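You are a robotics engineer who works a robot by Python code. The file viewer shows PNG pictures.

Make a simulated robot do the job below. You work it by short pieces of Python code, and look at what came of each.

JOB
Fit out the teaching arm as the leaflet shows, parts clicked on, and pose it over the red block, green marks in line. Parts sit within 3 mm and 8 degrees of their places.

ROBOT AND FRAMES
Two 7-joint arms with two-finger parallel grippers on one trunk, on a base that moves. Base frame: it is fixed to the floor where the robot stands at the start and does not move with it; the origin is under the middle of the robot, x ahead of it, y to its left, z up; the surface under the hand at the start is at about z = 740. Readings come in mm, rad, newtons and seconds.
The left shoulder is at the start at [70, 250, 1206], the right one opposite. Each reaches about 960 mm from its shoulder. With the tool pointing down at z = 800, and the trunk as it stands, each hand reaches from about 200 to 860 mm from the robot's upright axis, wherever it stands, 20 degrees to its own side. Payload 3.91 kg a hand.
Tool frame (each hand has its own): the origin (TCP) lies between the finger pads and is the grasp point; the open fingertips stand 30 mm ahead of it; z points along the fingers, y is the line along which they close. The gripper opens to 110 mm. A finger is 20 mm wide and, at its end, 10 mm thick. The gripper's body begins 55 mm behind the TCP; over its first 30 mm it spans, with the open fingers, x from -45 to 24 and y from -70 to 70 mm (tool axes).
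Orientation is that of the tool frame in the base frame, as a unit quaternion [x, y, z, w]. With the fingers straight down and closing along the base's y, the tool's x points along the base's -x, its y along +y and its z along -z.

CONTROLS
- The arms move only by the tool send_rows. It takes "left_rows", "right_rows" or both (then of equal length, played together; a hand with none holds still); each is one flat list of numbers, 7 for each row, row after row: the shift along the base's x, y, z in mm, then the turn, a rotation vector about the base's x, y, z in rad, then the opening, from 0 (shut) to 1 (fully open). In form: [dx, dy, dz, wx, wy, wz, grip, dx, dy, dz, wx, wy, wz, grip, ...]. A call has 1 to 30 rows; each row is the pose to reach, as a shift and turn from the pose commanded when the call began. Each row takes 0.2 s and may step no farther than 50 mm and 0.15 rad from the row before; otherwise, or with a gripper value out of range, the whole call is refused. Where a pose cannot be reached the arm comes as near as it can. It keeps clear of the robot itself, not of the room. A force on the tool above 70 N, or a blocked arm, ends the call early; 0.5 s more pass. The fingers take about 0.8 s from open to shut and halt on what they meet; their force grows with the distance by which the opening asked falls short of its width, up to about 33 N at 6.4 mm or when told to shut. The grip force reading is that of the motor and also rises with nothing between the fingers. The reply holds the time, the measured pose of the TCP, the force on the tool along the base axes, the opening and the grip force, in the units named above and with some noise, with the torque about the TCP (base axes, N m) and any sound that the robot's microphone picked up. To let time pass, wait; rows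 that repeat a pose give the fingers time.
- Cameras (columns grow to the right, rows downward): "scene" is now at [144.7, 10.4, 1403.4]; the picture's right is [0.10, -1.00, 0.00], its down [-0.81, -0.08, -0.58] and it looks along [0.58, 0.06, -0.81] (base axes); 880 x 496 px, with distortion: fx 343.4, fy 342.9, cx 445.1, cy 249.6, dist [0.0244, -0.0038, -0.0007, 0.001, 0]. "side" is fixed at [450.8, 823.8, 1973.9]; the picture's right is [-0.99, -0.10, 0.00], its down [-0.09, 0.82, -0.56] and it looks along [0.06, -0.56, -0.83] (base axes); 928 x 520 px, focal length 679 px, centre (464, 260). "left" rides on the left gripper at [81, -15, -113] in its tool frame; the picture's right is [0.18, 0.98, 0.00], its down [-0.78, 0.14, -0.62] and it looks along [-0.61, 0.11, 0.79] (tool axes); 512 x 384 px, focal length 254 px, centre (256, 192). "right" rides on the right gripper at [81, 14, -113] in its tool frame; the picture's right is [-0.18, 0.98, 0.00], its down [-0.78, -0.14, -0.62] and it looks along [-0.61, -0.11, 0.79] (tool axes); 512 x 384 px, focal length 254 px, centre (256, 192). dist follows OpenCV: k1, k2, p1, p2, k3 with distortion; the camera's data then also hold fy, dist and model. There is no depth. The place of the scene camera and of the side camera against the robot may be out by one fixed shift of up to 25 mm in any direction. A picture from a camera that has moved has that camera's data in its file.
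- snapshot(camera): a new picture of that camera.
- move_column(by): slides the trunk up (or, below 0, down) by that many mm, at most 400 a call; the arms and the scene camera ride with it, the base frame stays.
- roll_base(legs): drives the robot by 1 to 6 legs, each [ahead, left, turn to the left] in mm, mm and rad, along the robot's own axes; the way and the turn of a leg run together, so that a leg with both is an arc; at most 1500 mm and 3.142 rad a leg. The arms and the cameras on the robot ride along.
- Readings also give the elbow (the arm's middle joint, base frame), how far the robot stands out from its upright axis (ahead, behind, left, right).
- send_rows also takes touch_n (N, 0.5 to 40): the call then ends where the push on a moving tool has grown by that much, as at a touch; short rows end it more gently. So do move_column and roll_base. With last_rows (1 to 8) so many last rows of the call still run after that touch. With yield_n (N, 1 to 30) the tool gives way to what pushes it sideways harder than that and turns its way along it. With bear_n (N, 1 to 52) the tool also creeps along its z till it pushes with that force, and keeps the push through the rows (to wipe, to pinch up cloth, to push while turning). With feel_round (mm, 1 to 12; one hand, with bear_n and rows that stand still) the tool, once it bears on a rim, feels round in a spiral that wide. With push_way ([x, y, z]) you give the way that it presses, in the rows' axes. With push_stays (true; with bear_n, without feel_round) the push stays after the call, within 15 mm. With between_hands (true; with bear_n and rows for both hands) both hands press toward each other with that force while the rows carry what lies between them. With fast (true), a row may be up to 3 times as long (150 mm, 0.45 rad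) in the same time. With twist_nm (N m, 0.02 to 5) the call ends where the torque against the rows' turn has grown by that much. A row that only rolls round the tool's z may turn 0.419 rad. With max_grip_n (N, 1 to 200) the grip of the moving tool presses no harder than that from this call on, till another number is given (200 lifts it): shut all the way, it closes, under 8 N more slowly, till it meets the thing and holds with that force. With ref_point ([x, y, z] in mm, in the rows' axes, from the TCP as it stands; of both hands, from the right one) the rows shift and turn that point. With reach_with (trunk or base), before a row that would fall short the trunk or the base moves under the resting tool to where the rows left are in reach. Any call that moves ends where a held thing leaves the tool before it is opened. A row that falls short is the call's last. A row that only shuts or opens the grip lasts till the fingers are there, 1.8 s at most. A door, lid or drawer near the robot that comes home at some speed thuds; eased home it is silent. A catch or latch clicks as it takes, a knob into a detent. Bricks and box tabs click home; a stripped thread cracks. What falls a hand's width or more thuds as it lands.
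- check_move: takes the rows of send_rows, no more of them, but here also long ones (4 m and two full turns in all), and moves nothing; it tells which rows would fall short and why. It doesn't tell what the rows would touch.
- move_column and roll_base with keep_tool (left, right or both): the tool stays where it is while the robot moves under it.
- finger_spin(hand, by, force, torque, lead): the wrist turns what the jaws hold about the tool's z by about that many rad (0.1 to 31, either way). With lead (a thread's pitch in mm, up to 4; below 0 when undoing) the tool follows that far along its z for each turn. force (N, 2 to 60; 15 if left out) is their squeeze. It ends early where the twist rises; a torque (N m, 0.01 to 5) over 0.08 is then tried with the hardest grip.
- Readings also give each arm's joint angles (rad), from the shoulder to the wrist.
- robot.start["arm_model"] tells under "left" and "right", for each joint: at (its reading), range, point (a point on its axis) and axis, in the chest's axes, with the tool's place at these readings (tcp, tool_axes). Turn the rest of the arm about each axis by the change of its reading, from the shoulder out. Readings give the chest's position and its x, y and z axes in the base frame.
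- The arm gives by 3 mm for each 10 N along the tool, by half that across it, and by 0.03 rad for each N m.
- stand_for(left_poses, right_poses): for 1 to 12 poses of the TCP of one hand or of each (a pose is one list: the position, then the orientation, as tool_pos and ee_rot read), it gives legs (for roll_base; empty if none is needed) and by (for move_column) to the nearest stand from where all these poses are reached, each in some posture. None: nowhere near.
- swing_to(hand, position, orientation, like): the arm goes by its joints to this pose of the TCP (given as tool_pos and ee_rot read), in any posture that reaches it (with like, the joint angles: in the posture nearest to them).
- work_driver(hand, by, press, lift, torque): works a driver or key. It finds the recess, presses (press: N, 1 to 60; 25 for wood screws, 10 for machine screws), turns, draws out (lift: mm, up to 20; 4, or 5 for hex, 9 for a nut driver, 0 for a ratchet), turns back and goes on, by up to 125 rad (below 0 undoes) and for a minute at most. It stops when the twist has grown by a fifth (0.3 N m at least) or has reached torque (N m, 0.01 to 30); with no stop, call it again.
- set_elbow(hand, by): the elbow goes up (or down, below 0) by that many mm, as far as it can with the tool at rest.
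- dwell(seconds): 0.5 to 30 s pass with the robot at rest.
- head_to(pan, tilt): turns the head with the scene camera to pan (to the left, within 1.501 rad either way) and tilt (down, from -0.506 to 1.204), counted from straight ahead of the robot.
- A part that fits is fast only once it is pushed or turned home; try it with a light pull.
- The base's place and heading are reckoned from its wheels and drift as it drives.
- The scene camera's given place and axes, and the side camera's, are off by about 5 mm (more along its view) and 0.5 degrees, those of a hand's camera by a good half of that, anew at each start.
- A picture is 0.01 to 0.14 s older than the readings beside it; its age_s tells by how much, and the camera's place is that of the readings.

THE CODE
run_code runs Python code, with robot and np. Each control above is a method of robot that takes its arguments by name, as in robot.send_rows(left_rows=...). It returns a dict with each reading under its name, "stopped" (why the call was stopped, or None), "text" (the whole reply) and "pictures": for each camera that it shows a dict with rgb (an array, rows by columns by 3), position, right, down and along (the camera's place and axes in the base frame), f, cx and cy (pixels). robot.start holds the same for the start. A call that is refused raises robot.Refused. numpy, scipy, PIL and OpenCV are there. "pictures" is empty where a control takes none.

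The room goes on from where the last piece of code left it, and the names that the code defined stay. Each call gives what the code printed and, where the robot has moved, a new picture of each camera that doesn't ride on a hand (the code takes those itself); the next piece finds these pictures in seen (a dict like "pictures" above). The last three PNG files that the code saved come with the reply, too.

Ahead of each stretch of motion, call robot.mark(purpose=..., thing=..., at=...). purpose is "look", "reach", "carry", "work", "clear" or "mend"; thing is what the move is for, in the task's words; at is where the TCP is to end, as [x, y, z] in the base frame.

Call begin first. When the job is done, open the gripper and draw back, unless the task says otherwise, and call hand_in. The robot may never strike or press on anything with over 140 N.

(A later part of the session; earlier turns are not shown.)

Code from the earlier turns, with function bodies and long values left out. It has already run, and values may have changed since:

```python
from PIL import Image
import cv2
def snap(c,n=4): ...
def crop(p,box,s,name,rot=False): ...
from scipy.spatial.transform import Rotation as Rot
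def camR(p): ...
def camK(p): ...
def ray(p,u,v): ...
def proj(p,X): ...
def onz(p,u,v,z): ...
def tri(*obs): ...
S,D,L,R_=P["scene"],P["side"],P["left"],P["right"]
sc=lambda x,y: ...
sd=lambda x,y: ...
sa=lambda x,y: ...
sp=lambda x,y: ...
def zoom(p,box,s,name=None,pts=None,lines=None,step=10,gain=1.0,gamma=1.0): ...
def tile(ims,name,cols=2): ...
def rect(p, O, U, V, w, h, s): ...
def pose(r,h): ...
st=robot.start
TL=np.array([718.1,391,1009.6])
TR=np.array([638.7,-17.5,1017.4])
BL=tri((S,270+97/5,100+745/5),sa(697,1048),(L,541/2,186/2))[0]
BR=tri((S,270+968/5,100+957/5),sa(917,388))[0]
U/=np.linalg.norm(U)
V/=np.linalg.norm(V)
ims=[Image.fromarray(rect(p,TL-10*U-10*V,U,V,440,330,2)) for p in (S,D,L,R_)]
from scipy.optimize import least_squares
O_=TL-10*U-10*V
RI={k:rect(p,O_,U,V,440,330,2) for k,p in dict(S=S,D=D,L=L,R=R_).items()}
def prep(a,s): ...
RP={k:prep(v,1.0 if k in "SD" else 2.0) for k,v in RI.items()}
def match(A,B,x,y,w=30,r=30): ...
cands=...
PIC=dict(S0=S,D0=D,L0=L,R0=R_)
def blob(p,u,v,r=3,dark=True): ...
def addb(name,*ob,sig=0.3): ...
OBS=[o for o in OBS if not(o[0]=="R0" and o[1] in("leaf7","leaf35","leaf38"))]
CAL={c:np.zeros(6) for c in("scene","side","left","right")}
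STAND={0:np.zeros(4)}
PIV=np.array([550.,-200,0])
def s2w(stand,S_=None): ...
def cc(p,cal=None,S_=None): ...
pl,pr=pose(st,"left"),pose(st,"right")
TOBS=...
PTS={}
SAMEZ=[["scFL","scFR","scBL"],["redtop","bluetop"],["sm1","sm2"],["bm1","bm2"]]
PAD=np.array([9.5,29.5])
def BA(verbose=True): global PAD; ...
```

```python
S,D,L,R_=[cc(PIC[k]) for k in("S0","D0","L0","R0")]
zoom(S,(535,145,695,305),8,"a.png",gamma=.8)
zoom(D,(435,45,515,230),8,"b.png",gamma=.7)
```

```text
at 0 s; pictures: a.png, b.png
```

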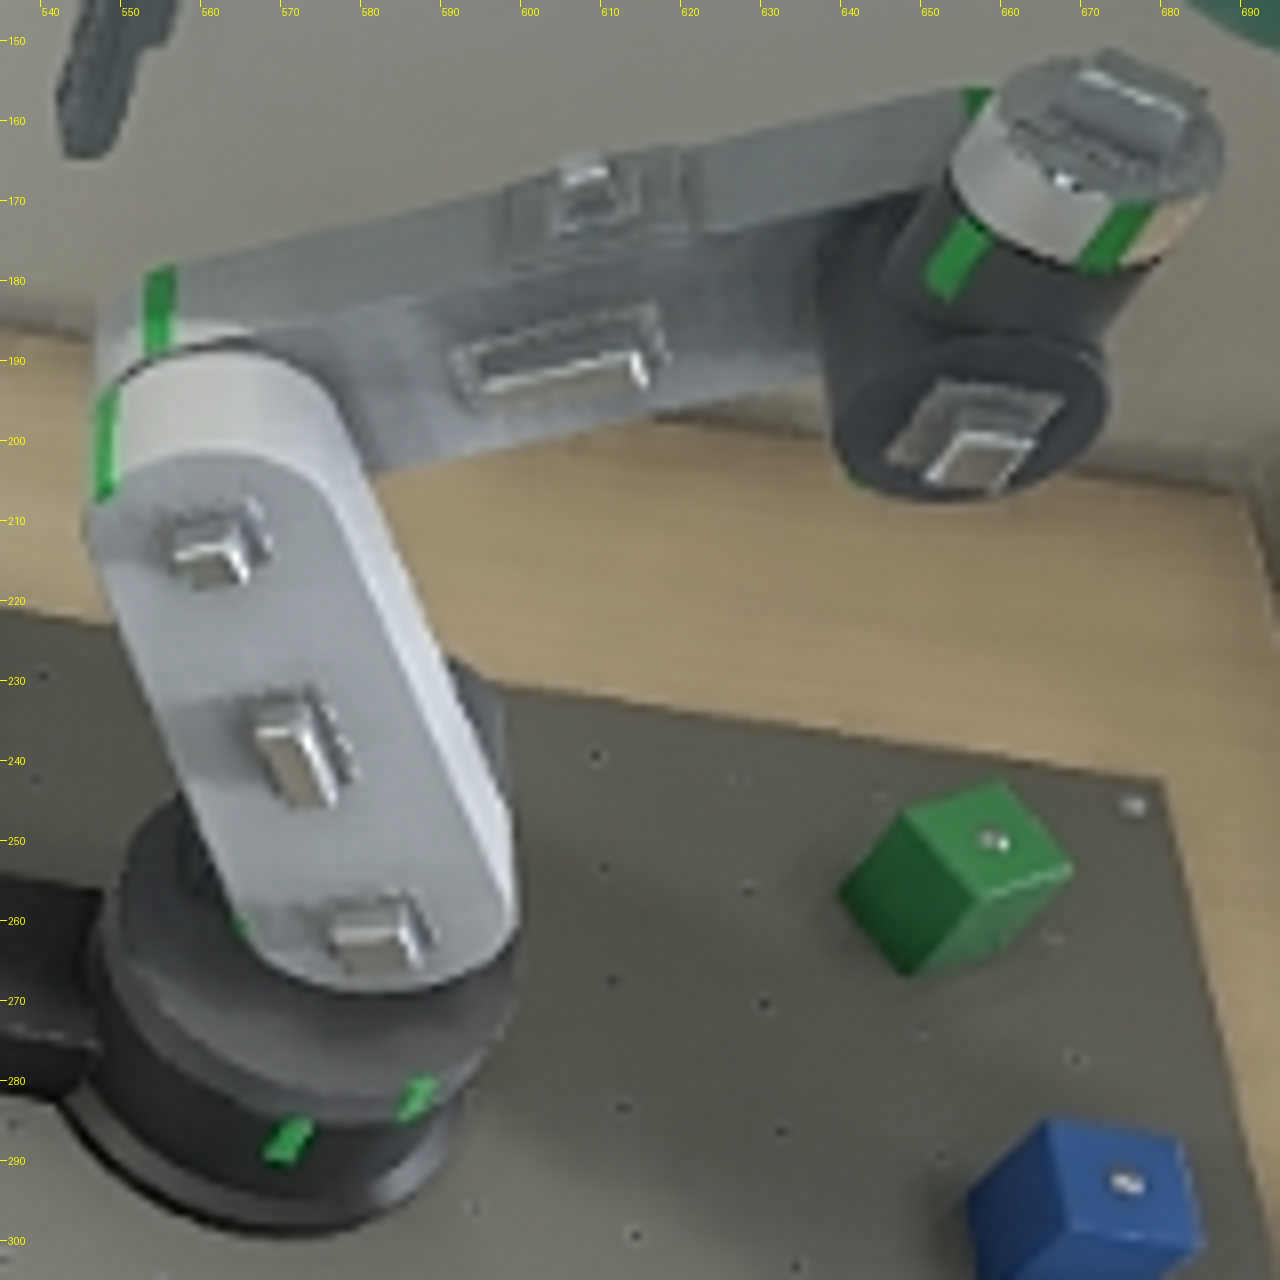

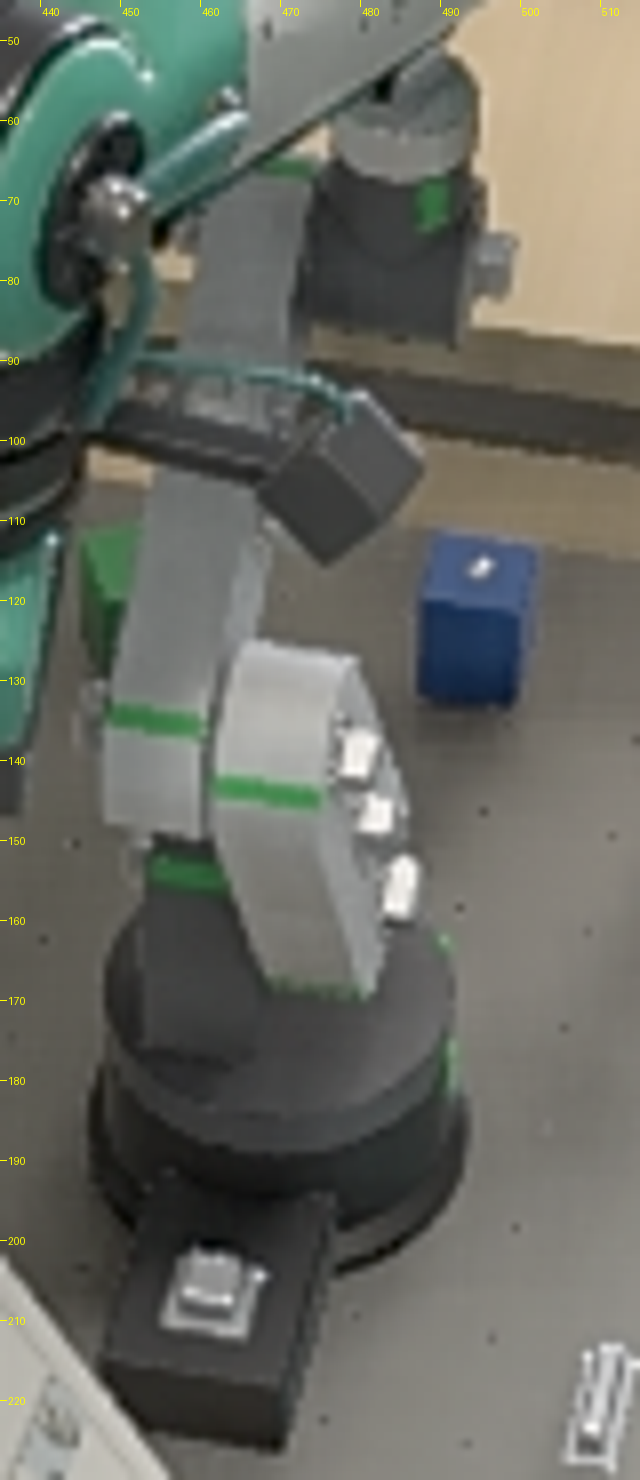

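```python
a=lambda x,y:(S,535+x/8,145+y/8)
b=lambda x,y:(D,435+x/8,45+y/8)
r5=lambda x,y:(R_,x/5,y/5)
for n,o in dict(elbowtip=(a(214,574),b(373,752)),midtip=(a(297,770),b(390,822)),shtip=(a(377,954),b(413,890)),wrtip=(a(975,462),b(511,264)),
  basepeg=(sc(210,583),b(212,1268),r5(953,210)),lamp=(sc(211,457),r5(1047,571)),
  mkU1=(a(103,497),b(322,797),r5(575,180)),mkU2=(a(110,392),b(215,785),r5(665,425)),mkF1=(a(157,350),b(200,725),r5(587,494)),mkF2=(a(162,268),b(107,712),r5(657,673)),
  yawTop=(a(418,1098),b(446,942)),yawBase=(a(290,1141),b(452,1068)),rollfix=(a(956,258),b(432,204)),wrmarkF=(a(978,92),b(265,165)),sw=(sc(203,830),b(602,1395))).items():
    print(n,*tri(*o))
for n,(x,y) in dict(cFL=(80,940),cFR=(1047,1131),cBR=(903,507),cBL=(140,397)).items(): print(n,onz(*sc(x,y),745.5))
print("scBR",onz(*sc(886,520),746.9),"green",onz(*sc(807,540),788.6))
for n,(x,y,z) in dict(cap1=(422,362,752),cap2=(315,537,752),cap3=(974,507,752),sw=(400,445,770),y1=(250,745,750),y2=(233,933,750),f1=(915,330,740),f2=(358,670,760),fl=(997,345,755),lamp=(877,1160,740),t1=(28,1065,740),t2=(982,1275,740),t3=(465,0,740),lb1=(697,1048,740),lb2=(917,388,740),foot=(347,949,740)).items():
    print(n,onz(*sa(x,y),z))
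print("leaf TL",tri((S,270+50/5,100+60/5),sa(333,748)),"TR",tri((S,270+1098/5,100+245/5),sa(652,42)))
print(tri((S,270+97/5,100+745/5),sa(697,1048),(L,541/2,186/2)),tri((S,270+968/5,100+957/5),sa(917,388)))
print("table FL",tri((S,222,303.7),sa(982,1275)),"FR",tri((S,746,413),sd(1017,455)))
tile([zoom(S,(230,330,480,440),3,gamma=.7,step=20),zoom(S,(560,370,880,496),3,gamma=.7,step=20)],"a.png",1)
```

```text
elbowtip [ 517.  -153.   978.2] [1.4 1.4]
midtip [ 514.2 -186.2  919.2] [1.2 1.2]
shtip [ 509.7 -222.1  856.4] [0.8 0.8]
wrtip [ 494.2 -261.4 1044.5] [0.3 0.3]
basepeg [ 555.7 -134.2  792. ] [1.9 1.5 0.4]
lamp [ 660.9 -145.9  754.4] [1.3 1.3]
mkU1 [ 528.3 -129.4  985.8] [0.7 0.9 0.5]
mkU2 [ 555.1 -131.3  987. ] [0.9 0.5 0.3]
mkF1 [ 559.1 -139.6  997.1] [0.4 0.9 0.5]
mkF2 [ 582.6 -142.2  997.2] [0.2 0.4 0.5]
yawTop [ 500.6 -246.1  809.3] [1.6 1.6]
yawBase [ 496.7 -220.1  787.4] [0.1 0.1]
rollfix [ 514.  -249.3 1072.2] [0.1 0.1]
wrmarkF [ 556.8 -262.1 1071.6] [1.5 1.5]
sw [ 445.5 -132.7  753.5] [0.5 0.5]
cFL [391.3 -78.4 745.5]
cFR [ 349.8 -464.8  745.5]
cBR [ 666.4 -500.3  745.5]
cBL [ 706.6 -109.2  745.5]
scBR [ 656.  -488.3  746.9] green [ 607.5 -417.2  788.6]
cap1 [788.3  15.7 752. ]
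cap2 [824.5 141.5 752. ]
cap3 [451.2  81.1 752. ]
sw [784.1  86.  770. ]
y1 [830.5 272.  750. ]
y2 [813.4 377.4 750. ]
f1 [496.7 -47.9 740. ]
f2 [779.4 226.  760. ]
fl [446.1 -31.7 755. ]
lamp [470.2 454.6 740. ]
t1 [902.4 453.2 740. ]
t2 [414.4 503.9 740. ]
t3 [ 822.8 -286.   740. ]
lb1 [566.8 408.3 740. ]
lb2 [491.7  -5.6 740. ]
foot [755.3 375.9 740. ]
leaf TL (array([ 715.6,  381.9, 1002.9]), array([0., 0.])) TR (array([ 639.9,  -30.5, 1004.7]), array([0.2, 0.2]))
(array([566.2, 410. , 743.2]), array([0.5, 0.7, 0.7])) (array([491.9,  -4.5, 742. ]), array([0.3, 0.3]))
table FL (array([415.8, 503.1, 739.6]), array([1.5, 1.5])) FR (array([ 303.9, -509.6,  736.3]), array([0.6, 0.6]))
at 0 s; pictures: a.png
```

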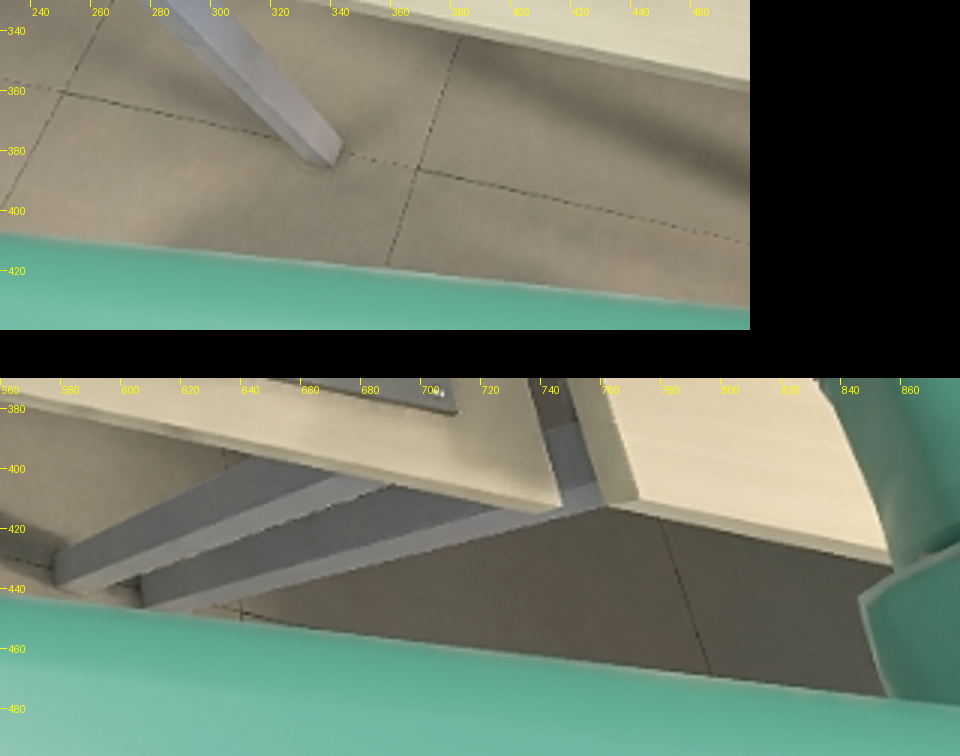

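```python
print("skirt bottom",onz(L,306.5,130.5,0),onz(L,360,144.5,0),onz(L,500,190,0))
print("skirt S",onz(S,106,237,0),onz(S,250,261,0))
print("table back edge",[onz(*o,740) for o in (sc(30,222),sc(300,258),sc(948,343),sa(28,1065),sa(465,0),(R_,45,205),(R_,300,189))])
print("legs",onz(S,340,385,0),onz(S,578,440,0))
tile([zoom(L,(280,90,512,230),4,gamma=.7,step=20),zoom(R_,(0,160,380,260),2.5,gamma=.7,step=20)],"a.png",1)
# robot arm model
AM=robot.start["arm_model"]
def chestT(r): return np.array(r["chest position"],float),np.array(r["chest axes"],float).T
def rotm(a,t):
    K=np.array([[0,-a[2],a[1]],[a[2],0,-a[0]],[-a[1],a[0],0]]); return np.eye(3)+np.sin(t)*K+(1-np.cos(t))*K@K
AMn={h:dict(at=np.array(m["at"]),P=np.array(m["point"]),A=np.array([np.array(a)/np.linalg.norm(a) for a in m["axis"]]),tcp=np.array(m["tcp"]),T=Rot.from_matrix(np.array(m["tool_axes"]).T).as_matrix(),rng=np.array(m["range"])) for h,m in AM.items()}
def fk(h,q,ch):
    m=AMn[h]; Rm=ch[1].copy(); t=ch[0].copy(); Ps=[];As=[]
    for i in range(7):
        p=Rm@m["P"][i]+t; a=Rm@m["A"][i]; Ps.append(p);As.append(a)
        Q=rotm(a,q[i]-m["at"][i]); Rm=Q@Rm; t=Q@(t-p)+p
    return Rm@m["tcp"]+t,Rm@m["T"],np.array(Ps),np.array(As)
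for h in AMn:
    t,Rm,Ps,As=fk(h,st[h+"_joint angles"],chestT(st)); print(t,st[h+"_tool_pos"]); print(Ps)
def circ(c,a,r,n=24):
    a=np.array(a,float);a/=np.linalg.norm(a); e=np.cross(a,[.3,.5,.81]);e/=np.linalg.norm(e);f=np.cross(a,e)
    th=np.linspace(0,2*np.pi,n+1)[:,None]; return c+r*(np.cos(th)*e+np.sin(th)*f)
def boxl(t,Rm,lo,hi):
    c=np.array([[x,y,z] for x in(lo[0],hi[0]) for y in(lo[1],hi[1]) for z in(lo[2],hi[2])],float)@Rm.T+t
    return [c[[0,1,3,2,0]],c[[4,5,7,6,4]],c[[0,4]],c[[1,5]],c[[2,6]],c[[3,7]]]
ln=[]
for h in AMn:
    _,_,Ps,As=fk(h,st[h+"_joint angles"],chestT(st)); t,Rm=pose(st,h)
    ln+=boxl(t,Rm,(-24,-62,-100),(24,62,-55))+[circ(t+Rm@[0,0,z],Rm[:,2],40) for z in(-105,-135)]+[circ(Ps[5]+As[5]*s,As[5],45) for s in(-40,40)]
    d=(Ps[5]-Ps[3]);d/=np.linalg.norm(d)
    ln+=[circ(Ps[3]+d*s,d,48) for s in(100,200,300)]+[circ(Ps[3]+As[3]*s,As[3],60) for s in(-55,55)]
    c=t+Rm@[81,-15 if h=="left" else 15,-113]; ln+=[circ(c,e,25) for e in np.eye(3)]
zoom(S,(0,0,880,280),2,"b.png",lines=ln,step=0)
zoom(D,(380,0,680,520),2.4,"c.png",lines=ln,step=0,gamma=.8)
```

```text
skirt bottom [921.6 696.1   0. ] [945.5 979.6   0. ] [1071.3 1877.9    0. ]
skirt S [1034.4 1813.4    0. ] [ 961.1 1036.4    0. ]
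table back edge [array([845.6, -45.3, 740. ]), array([ 828.9, -206.3,  740. ]), array([ 791.5, -562.3,  740. ]), array([902.4, 453.2, 740. ]), array([ 822.8, -286. ,  740. ]), array([ 795. , -554.3,  740. ]), array([849.9, -13.7, 740. ])]
legs [435.6 445.1   0. ] [ 334.2 -451.3    0. ]
[ 528.   383.1 1030.5] [532.4, 384.4, 1027.5]
[[  69.7  174.6 1206.4]
 [  69.7  250.2 1206.5]
 [ 118.4  352.5 1167. ]
 [ 250.2  585.  1080.8]
 [ 348.3  529.9 1122.6]
 [ 527.7  383.2 1220.5]
 [ 527.8  383.2 1165.5]]
[ 601.2  -62.7 1046.8] [605.7, -62.8, 1043.4]
[[  69.7 -174.2 1206.4]
 [  69.7 -249.8 1206.4]
 [ 178.6 -293.9 1182.1]
 [ 440.9 -379.7 1131.1]
 [ 504.6 -282.8 1162.3]
 [ 600.6  -62.5 1236.8]
 [ 600.8  -62.5 1181.8]]
at 0 s; pictures: a.png, b.png, c.png
```

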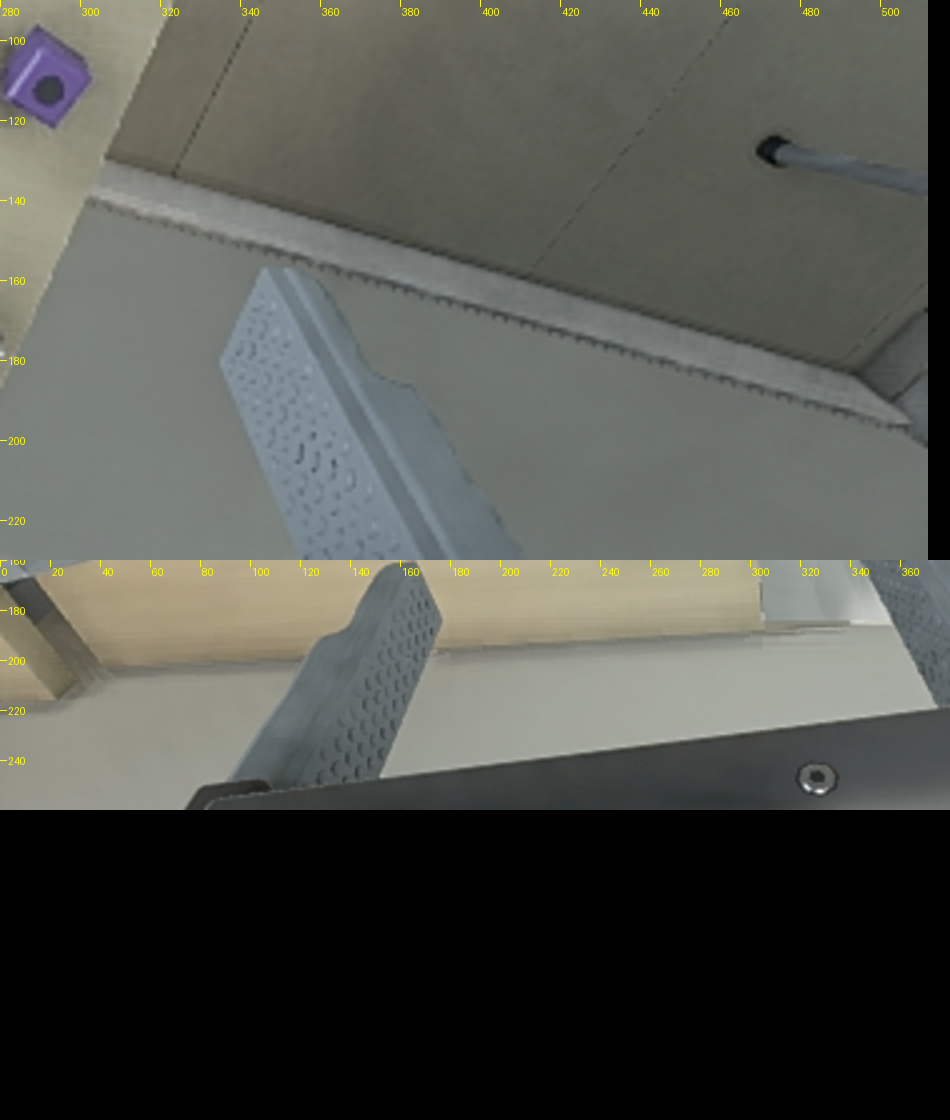

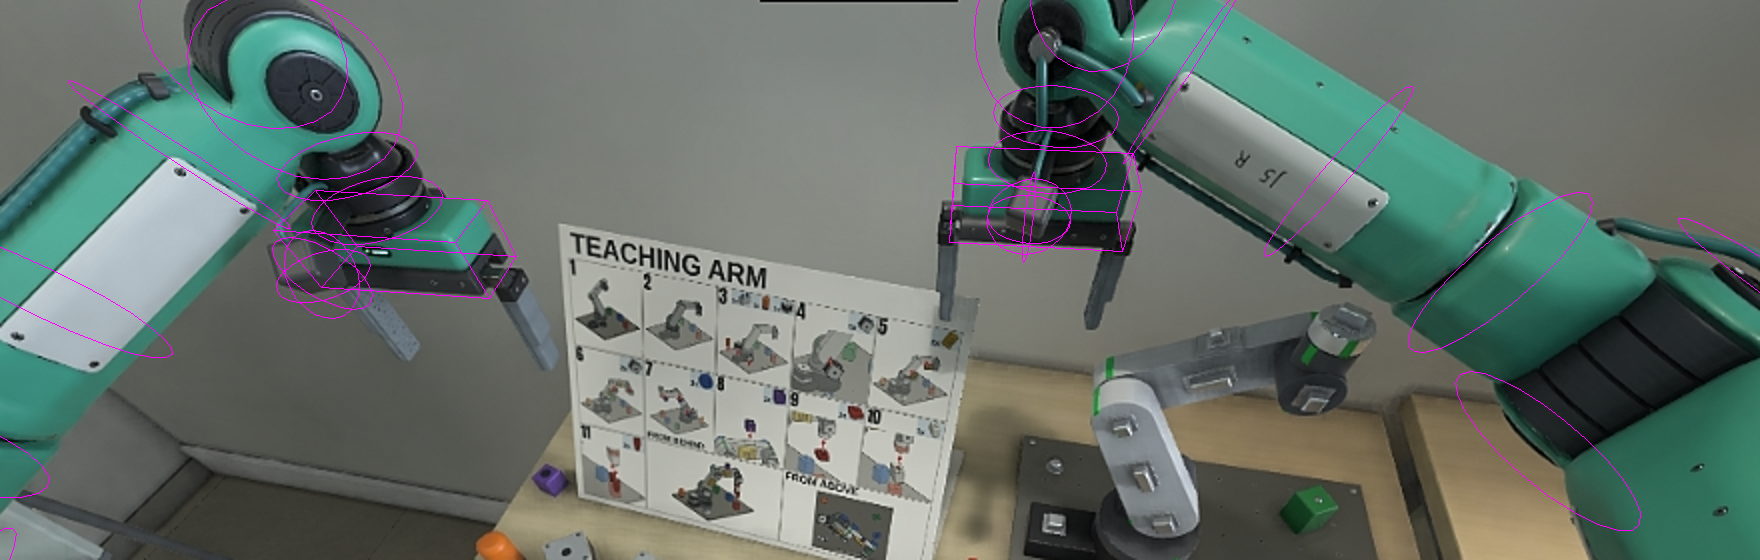

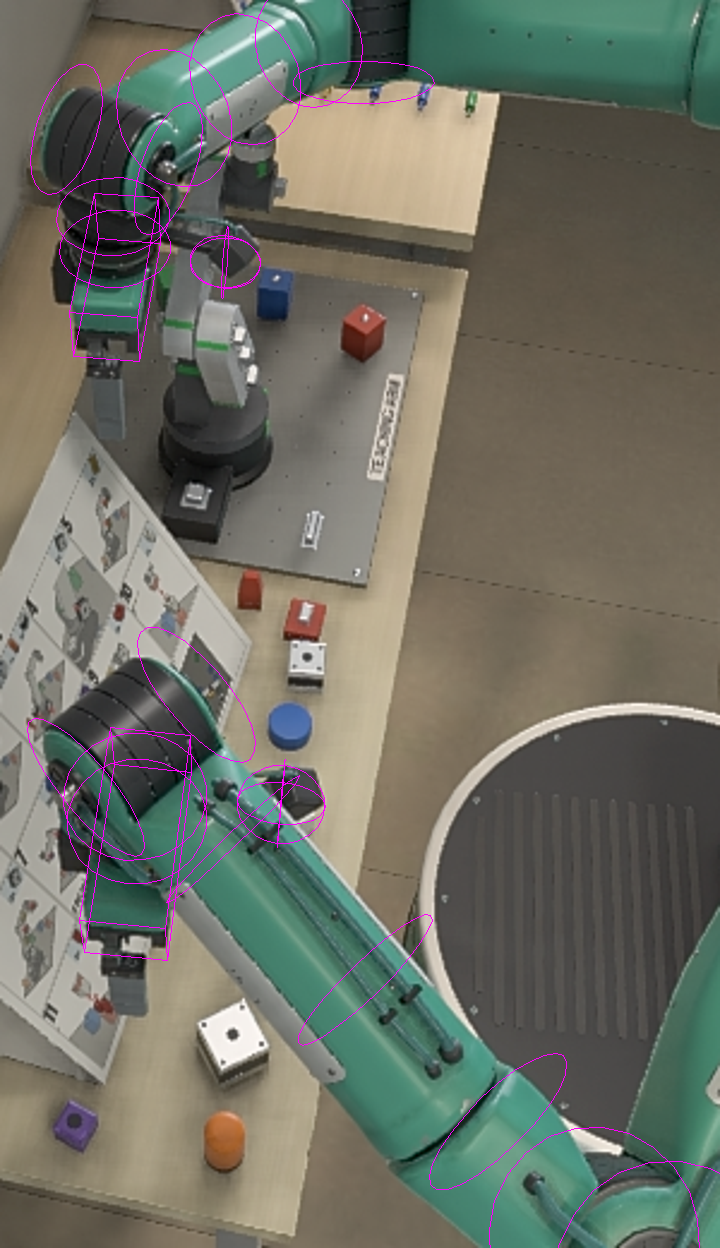

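```python
def onplane(p,u,v,n,d0):
    o,d=ray(p,u,v); n=np.array(n,float); return o+d*(d0-o@n)/(d@n)
for yy in(150,170):
    print([onplane(D,u,v,[0,1,0],yy) for u,v in((744,155),(899,166),(700,257),(833,250))],onplane(D,721,10,[0,1,0],-yy))
ims=[zoom(D,b_,9,gamma=.8) for b_ in((325,245,365,305),(298,292,338,352),(280,345,320,405),(275,390,315,450))]
tile(ims,"a.png",4)
ims=[zoom(S,(410,270,500,330),10),zoom(D,(470,230,530,320),7),zoom(S,(350,270,400,325),10),zoom(S,(230,255,350,315),7.5)]
tile(ims,"b.png",2)
```

```text
[array([ 146.5,  150. , 1297.8]), array([ -52. ,  150. , 1299.9]), array([ 136.8,  150. , 1060.6]), array([ -51.5,  150. , 1109. ])] [ 148.4 -150.  1307.5]
[array([ 155.8,  170. , 1318. ]), array([ -36.8,  170. , 1320. ]), array([ 146.3,  170. , 1088. ]), array([ -36.3,  170. , 1134.9])] [ 142.1 -170.  1293.8]
at 0 s; pictures: a.png, b.png
```

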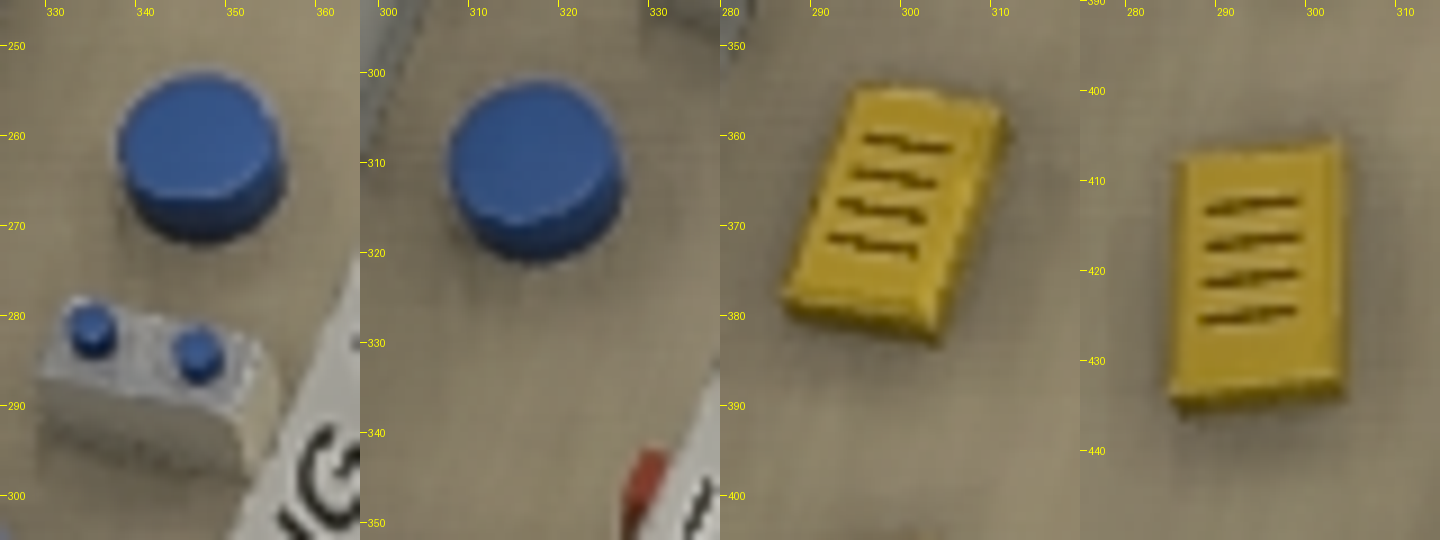

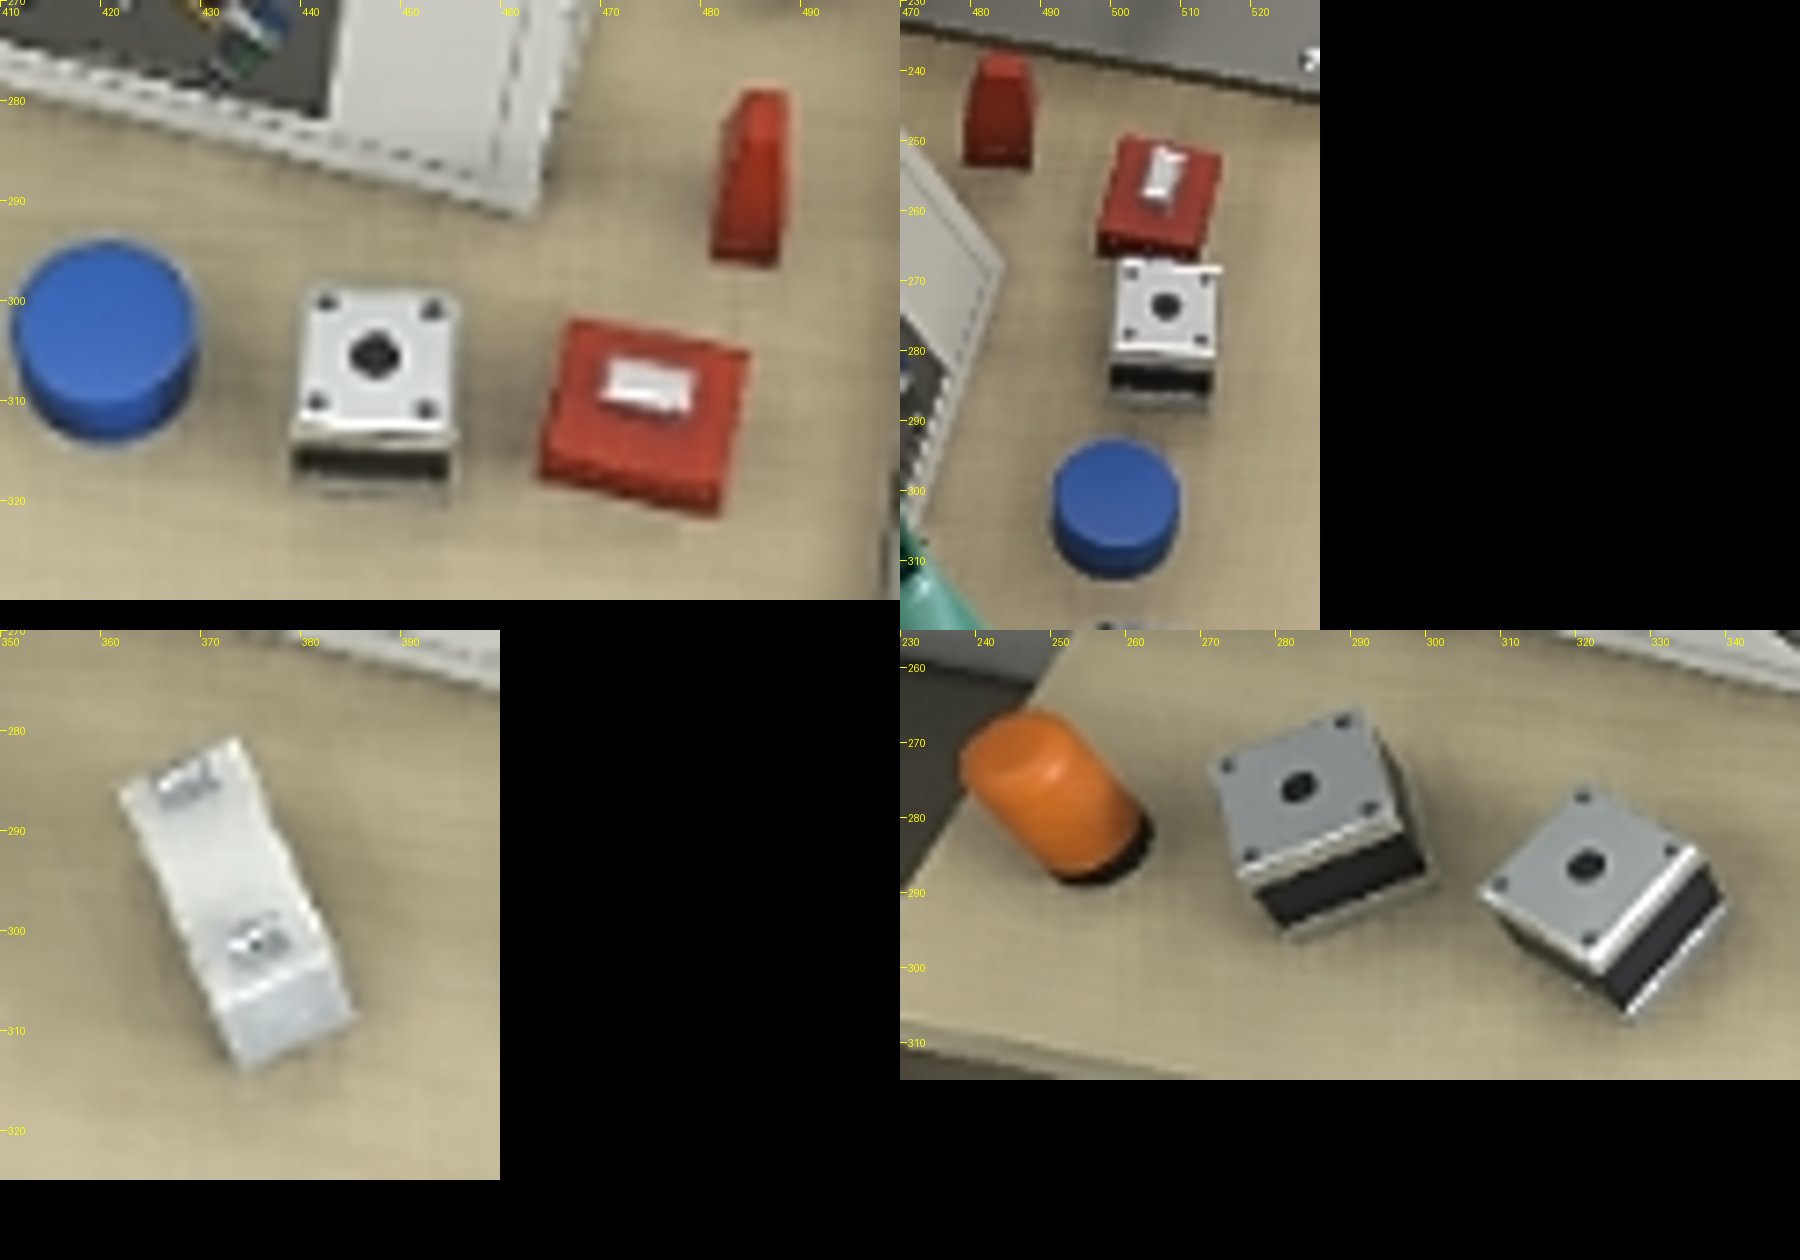

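```python
def quad(name,p,px,z):
    X=np.array([onz(p,u,v,z) for u,v in px]); e=np.roll(X,-1,0)-X
    print(name,"c",X.mean(0),"len",np.linalg.norm(e,axis=1),"ang",np.degrees(np.arctan2(e[:,1],e[:,0])))
    return X
s1=lambda x,y:(410+x/10,270+y/10); s2=lambda x,y:(470+(x-900)/7,230+y/7); s3=lambda x,y:(350+x/10,270+(y-630)/10); s4=lambda x,y:(230+(x-900)/7.5,255+(y-630)/7.5)
print("flange",tri((S,*s1(568,318)),(D,*s2(1110,0)))[1] if 0 else "",tri((S,*s1(750,351)),(D,*s2(1120,135))),tri((S,*s1(540,478)),(D,*s2(1199,240))),tri((S,*s1(650,380)),(D,*s2(1163,172))))
quad("flange",S,[s1(568,318),s1(750,351),s1(724,500),s1(540,468)],754)
quad("sm1 holes",S,[s1(326,302),s1(433,309),s1(427,410),s1(317,402)],772)
quad("sm1",S,[s1(305,287),s1(457,294),s1(455,437),s1(297,428)],772)
quad("bm1 holes",S,[s4(1227,766),s4(1343,721),s4(1371,808),s4(1251,855)],780.5)
quad("bm1",S,[s4(1206,765),s4(1357,707),s4(1397,815),s4(1240,875)],780.5)
quad("bm2 holes",S,[s4(1500,884),s4(1583,797),s4(1672,851),s4(1590,939)],780.5)
quad("white",S,[s3(118,790),s3(237,736),s3(335,962),s3(218,1010)],764)
print("white bot",onz(S,*s3(245,1075),740),onz(S,*s3(357,1020),740))
print("cap3",tri((S,*s1(103,322)),(D,*s2(1117,492))), onz(S,*s1(12,325),756),onz(S,*s1(196,325),756))
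print("f1 top",tri((S,*s1(765,115)),(D,*s2(1004,65))),onz(S,*s1(711,262),740),onz(S,*s1(778,268),740),onz(D,*s2(964,166),740),onz(D,*s2(1032,169),740))
print("lamp top",tri((S,*s4(1012,745)),(L,321.7,27),(D,*sa(878,1118)[1:])),onz(S,*s4(1097,838),740))
d1=lambda x,y:(325+x/9,245+y/9); d2=lambda x,y:(298+(x-360)/9,292+y/9); d3=lambda x,y:(280+(x-720)/9,345+y/9); d4=lambda x,y:(275+(x-1080)/9,390+y/9)
print("cap1",onz(D,*d1(199,136),756),"cap2",onz(D,*d2(533,152),756))
quad("sw",D,[d1(68,297),d1(265,337),d1(242,412),d1(38,372)],770); print(onz(D,*d1(42,440),740),onz(D,*d1(250,482),740))
quad("y1",D,[d3(856,84),d3(1004,100),d3(935,320),d3(785,298)],752)
quad("y2",D,[d4(1178,157),d4(1337,140),d4(1340,378),d4(1172,395)],752)
print("f2",onz(D,*d2(650,467),776))
quad("sm2",L,[(266,175.8),(277.3,179.5),(272.3,188.8),(261,185)],772)
zoom(L,(270,85,315,130),12,"a.png")
```

```text
flange  (array([459.5, -50.9, 750.7]), array([0.1, 0.1])) (array([429.8, -11. , 751.5]), array([3.2, 3.2])) (array([445.2, -29.9, 762.7]), array([0.1, 0.1]))
flange c [443.1 -29.8 754. ] len [38.1 33.8 37.5 34.3] ang [-96.  172.7  84.8  -6.2]
sm1 holes c [441.1  25.6 772. ] len [21.8 22.3 22.  22.2] ang [ -88.8 -178.4   90.9    1. ]
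sm1 c [439.9  24.9 772. ] len [31.  31.5 31.4 31.2] ang [ -87.6 -176.3   91.9    3. ]
bm1 holes c [473.1 375.1 780.5] len [32.2 32.4 32.6 32.2] ang [ -57.  -146.6  122.5   32.7]
bm1 c [472.3 374.2 780.5] len [41.9 41.  42.4 40.2] ang [ -57.2 -144.9  121.7   34.4]
bm2 holes c [455.5 287.4 780.5] len [32.2 33.  31.9 32.7] ang [ -26.1 -116.2  153.4   64.4]
white c [456.2 183.8 764. ] len [27.  59.5 25.  57.8] ang [ -55.6 -148.1  120.7   33.8]
white bot [421.9 176.6 740. ] [436.4 155.8 740. ]
cap3 (array([450.3,  83.1, 757.6]), array([0.1, 0.1])) [448.6 102.1 756. ] [452.1  64.  756. ]
f1 top (array([496.7, -49.8, 784. ]), array([0.3, 0.3])) [485.1 -42.9 740. ] [485.1 -57.2 740. ] [507.2 -41.2 740. ] [485.9 -42.4 740. ]
lamp top (array([470.4, 449.1, 793.8]), array([1.3, 2.1, 1.3])) [472.6 451.7 740. ]
cap1 [787.6  17.2 756. ] cap2 [824.  143.1 756. ]
sw c [781.9  87.6 770. ] len [48.  20.7 49.2 21.1] ang [172.9  86.6  -6.5 -96.7]
[811.2  95.6 740. ] [760.4 101.7 740. ]
y1 c [829.7 273.3 752. ] len [33.2 52.7 33.2 51.4] ang [179.4  87.2  -2.7 -92.9]
y2 c [812.8 378.9 752. ] len [33.  52.  34.  51.7] ang [-167.3  104.4   12.2  -76.8]
f2 [774.6 228.9 776. ]
sm2 c [710.5 438.4 772. ] len [21.7 22.3 22.4 21.8] ang [  78.9  -10.9 -102.3  167.3]
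at 0 s; pictures: a.png
```

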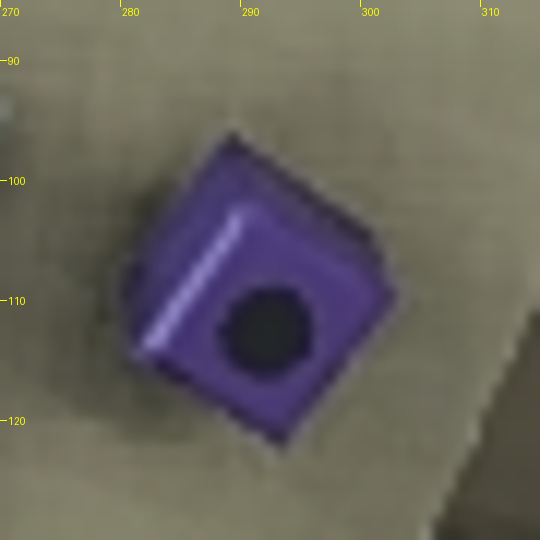

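```python
def Rz(a): return Rot.from_euler("z",a,degrees=True).as_matrix()
def Ry(a): return Rot.from_euler("y",a,degrees=True).as_matrix()
def Rx(a): return Rot.from_euler("x",a,degrees=True).as_matrix()
def T4(Rm=np.eye(3),t=(0,0,0)):
    M=np.eye(4);M[:3,:3]=Rm;M[:3,3]=t;return M
def tr(*t): return T4(t=t)
def ap(M,X): return np.asarray(X,float)@M[:3,:3].T+M[:3,3]
inv=np.linalg.inv
G=dict(x0=547.1,y0=-225.9,zp=745.5,psi=-96.2,hs=110.7,yaw=0.,a1=119.7,a2=31.,a3=90.,roll=45.,L1=140.,L2=130.,
       uf=-28.,ub=-2.,ur=26.,ff=2.,fb=26.,fr=22.,wf=-38.,wr=22.,wy=-19.,wl=50.,wcr=18.,ph=9.,
       bx=-91.,bz=36.,lx=-91.,ly=105.,sx=-81.,sy=-111.,c1=70.,c2=65.,pu=65.)
def frames(g=None):
    g=G if g is None else g; F={}
    F["plate"]=T4(Rz(g["psi"]),(g["x0"],g["y0"],g["zp"]))
    F["tur"]=F["plate"]@T4(Rz(g["yaw"]))
    sh=F["tur"]@tr(0,0,g["hs"]); F["sh"]=sh
    F["up"]=sh@T4(Ry(-g["a1"]))
    e=ap(F["up"],[g["L1"],0,0]); F["fo"]=T4(sh[:3,:3]@Ry(-g["a2"]),e)
    w=ap(F["fo"],[g["L2"],0,0]); F["wr"]=T4(sh[:3,:3]@Ry(-g["a3"]),w)
    F["roll"]=F["wr"]@tr(g["wl"],g["wy"],0)@T4(Ry(90))@T4(Rz(g["roll"]))
    return F
def seats(g=None):
    g=G if g is None else g; F=frames(g); fr=T4(Rx(90)); bk=T4(Rx(-90))
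    return dict(base=F["plate"]@tr(g["bx"],0,g["bz"]),lamp=F["plate"]@tr(g["lx"],g["ly"],0),sw=F["plate"]@tr(g["sx"],g["sy"],0),
      shm=F["up"]@tr(0,g["uf"],0)@fr,cv1=F["up"]@tr(g["c1"],g["uf"],0)@fr,elm=F["up"]@tr(g["L1"],g["uf"],0)@fr,
      cv2=F["fo"]@tr(g["c2"],g["ff"],0)@fr,wrm=F["wr"]@tr(0,g["wf"],0)@fr,
      shc=F["sh"]@tr(0,g["fb"],0)@bk,elc=F["fo"]@tr(0,g["fb"],0)@bk,wrc=F["fo"]@tr(g["L2"],g["fb"],0)@bk,
      pur=F["fo"]@tr(g["pu"],(g["ff"]+g["fb"])/2,g["fr"]),fl=F["roll"])
PEG=dict(base=(14,14),lamp=(10,10),sw=(30,8),shm=(14,14),cv1=(26,9),elm=(10,10),cv2=(26,9),wrm=(10,10),shc=(10,10),elc=(10,10),wrc=(10,10),pur=(8,8),fl=(18,8))
def bl(M,lo,hi): return boxl(M[:3,3],M[:3,:3],lo,hi)
def stad(M,Ln,r,y):
    th=np.linspace(-np.pi/2,np.pi/2,13); p=np.r_[np.c_[Ln+r*np.cos(th),0*th+y,r*np.sin(th)],np.c_[-r*np.cos(th),0*th+y,-r*np.sin(th)]]
    return ap(M,np.r_[p,p[:1]])
def armlines(g=None):
    g=G if g is None else g; F=frames(g); St=seats(g)
    ln=[stad(F["up"],g["L1"],g["ur"],g[k]) for k in("uf","ub")]+[stad(F["fo"],g["L2"],g["fr"],g[k]) for k in("ff","fb")]+[stad(F["wr"],0,g["wr"],y) for y in(g["wf"],0)]
    ln+=[circ(ap(F["roll"],[0,0,z]),F["roll"][:3,2],g["wcr"]) for z in(0,-14)]+[circ(ap(F["tur"],[0,0,z]),[0,0,1],r) for z,r in((8,56),(56,50),(70,50))]
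    ln+=bl(F["plate"],(-116,-24,0),(-50,24,g["bz"]))
    for k,(a_,b_) in PEG.items(): ln+=[(q,(0,255,255)) for q in bl(St[k],(-a_/2,-b_/2,0),(a_/2,b_/2,g["ph"]))]
    return ln
zoom(S,(505,145,695,325),7,"a.png",gamma=.8,lines=armlines())
tile([zoom(D,(435,45,525,235),6,gamma=.7,lines=armlines()),zoom(R_,(0,0,240,170),4,lines=armlines())],"b.png")
```

```text
at 0 s; pictures: a.png, b.png
```

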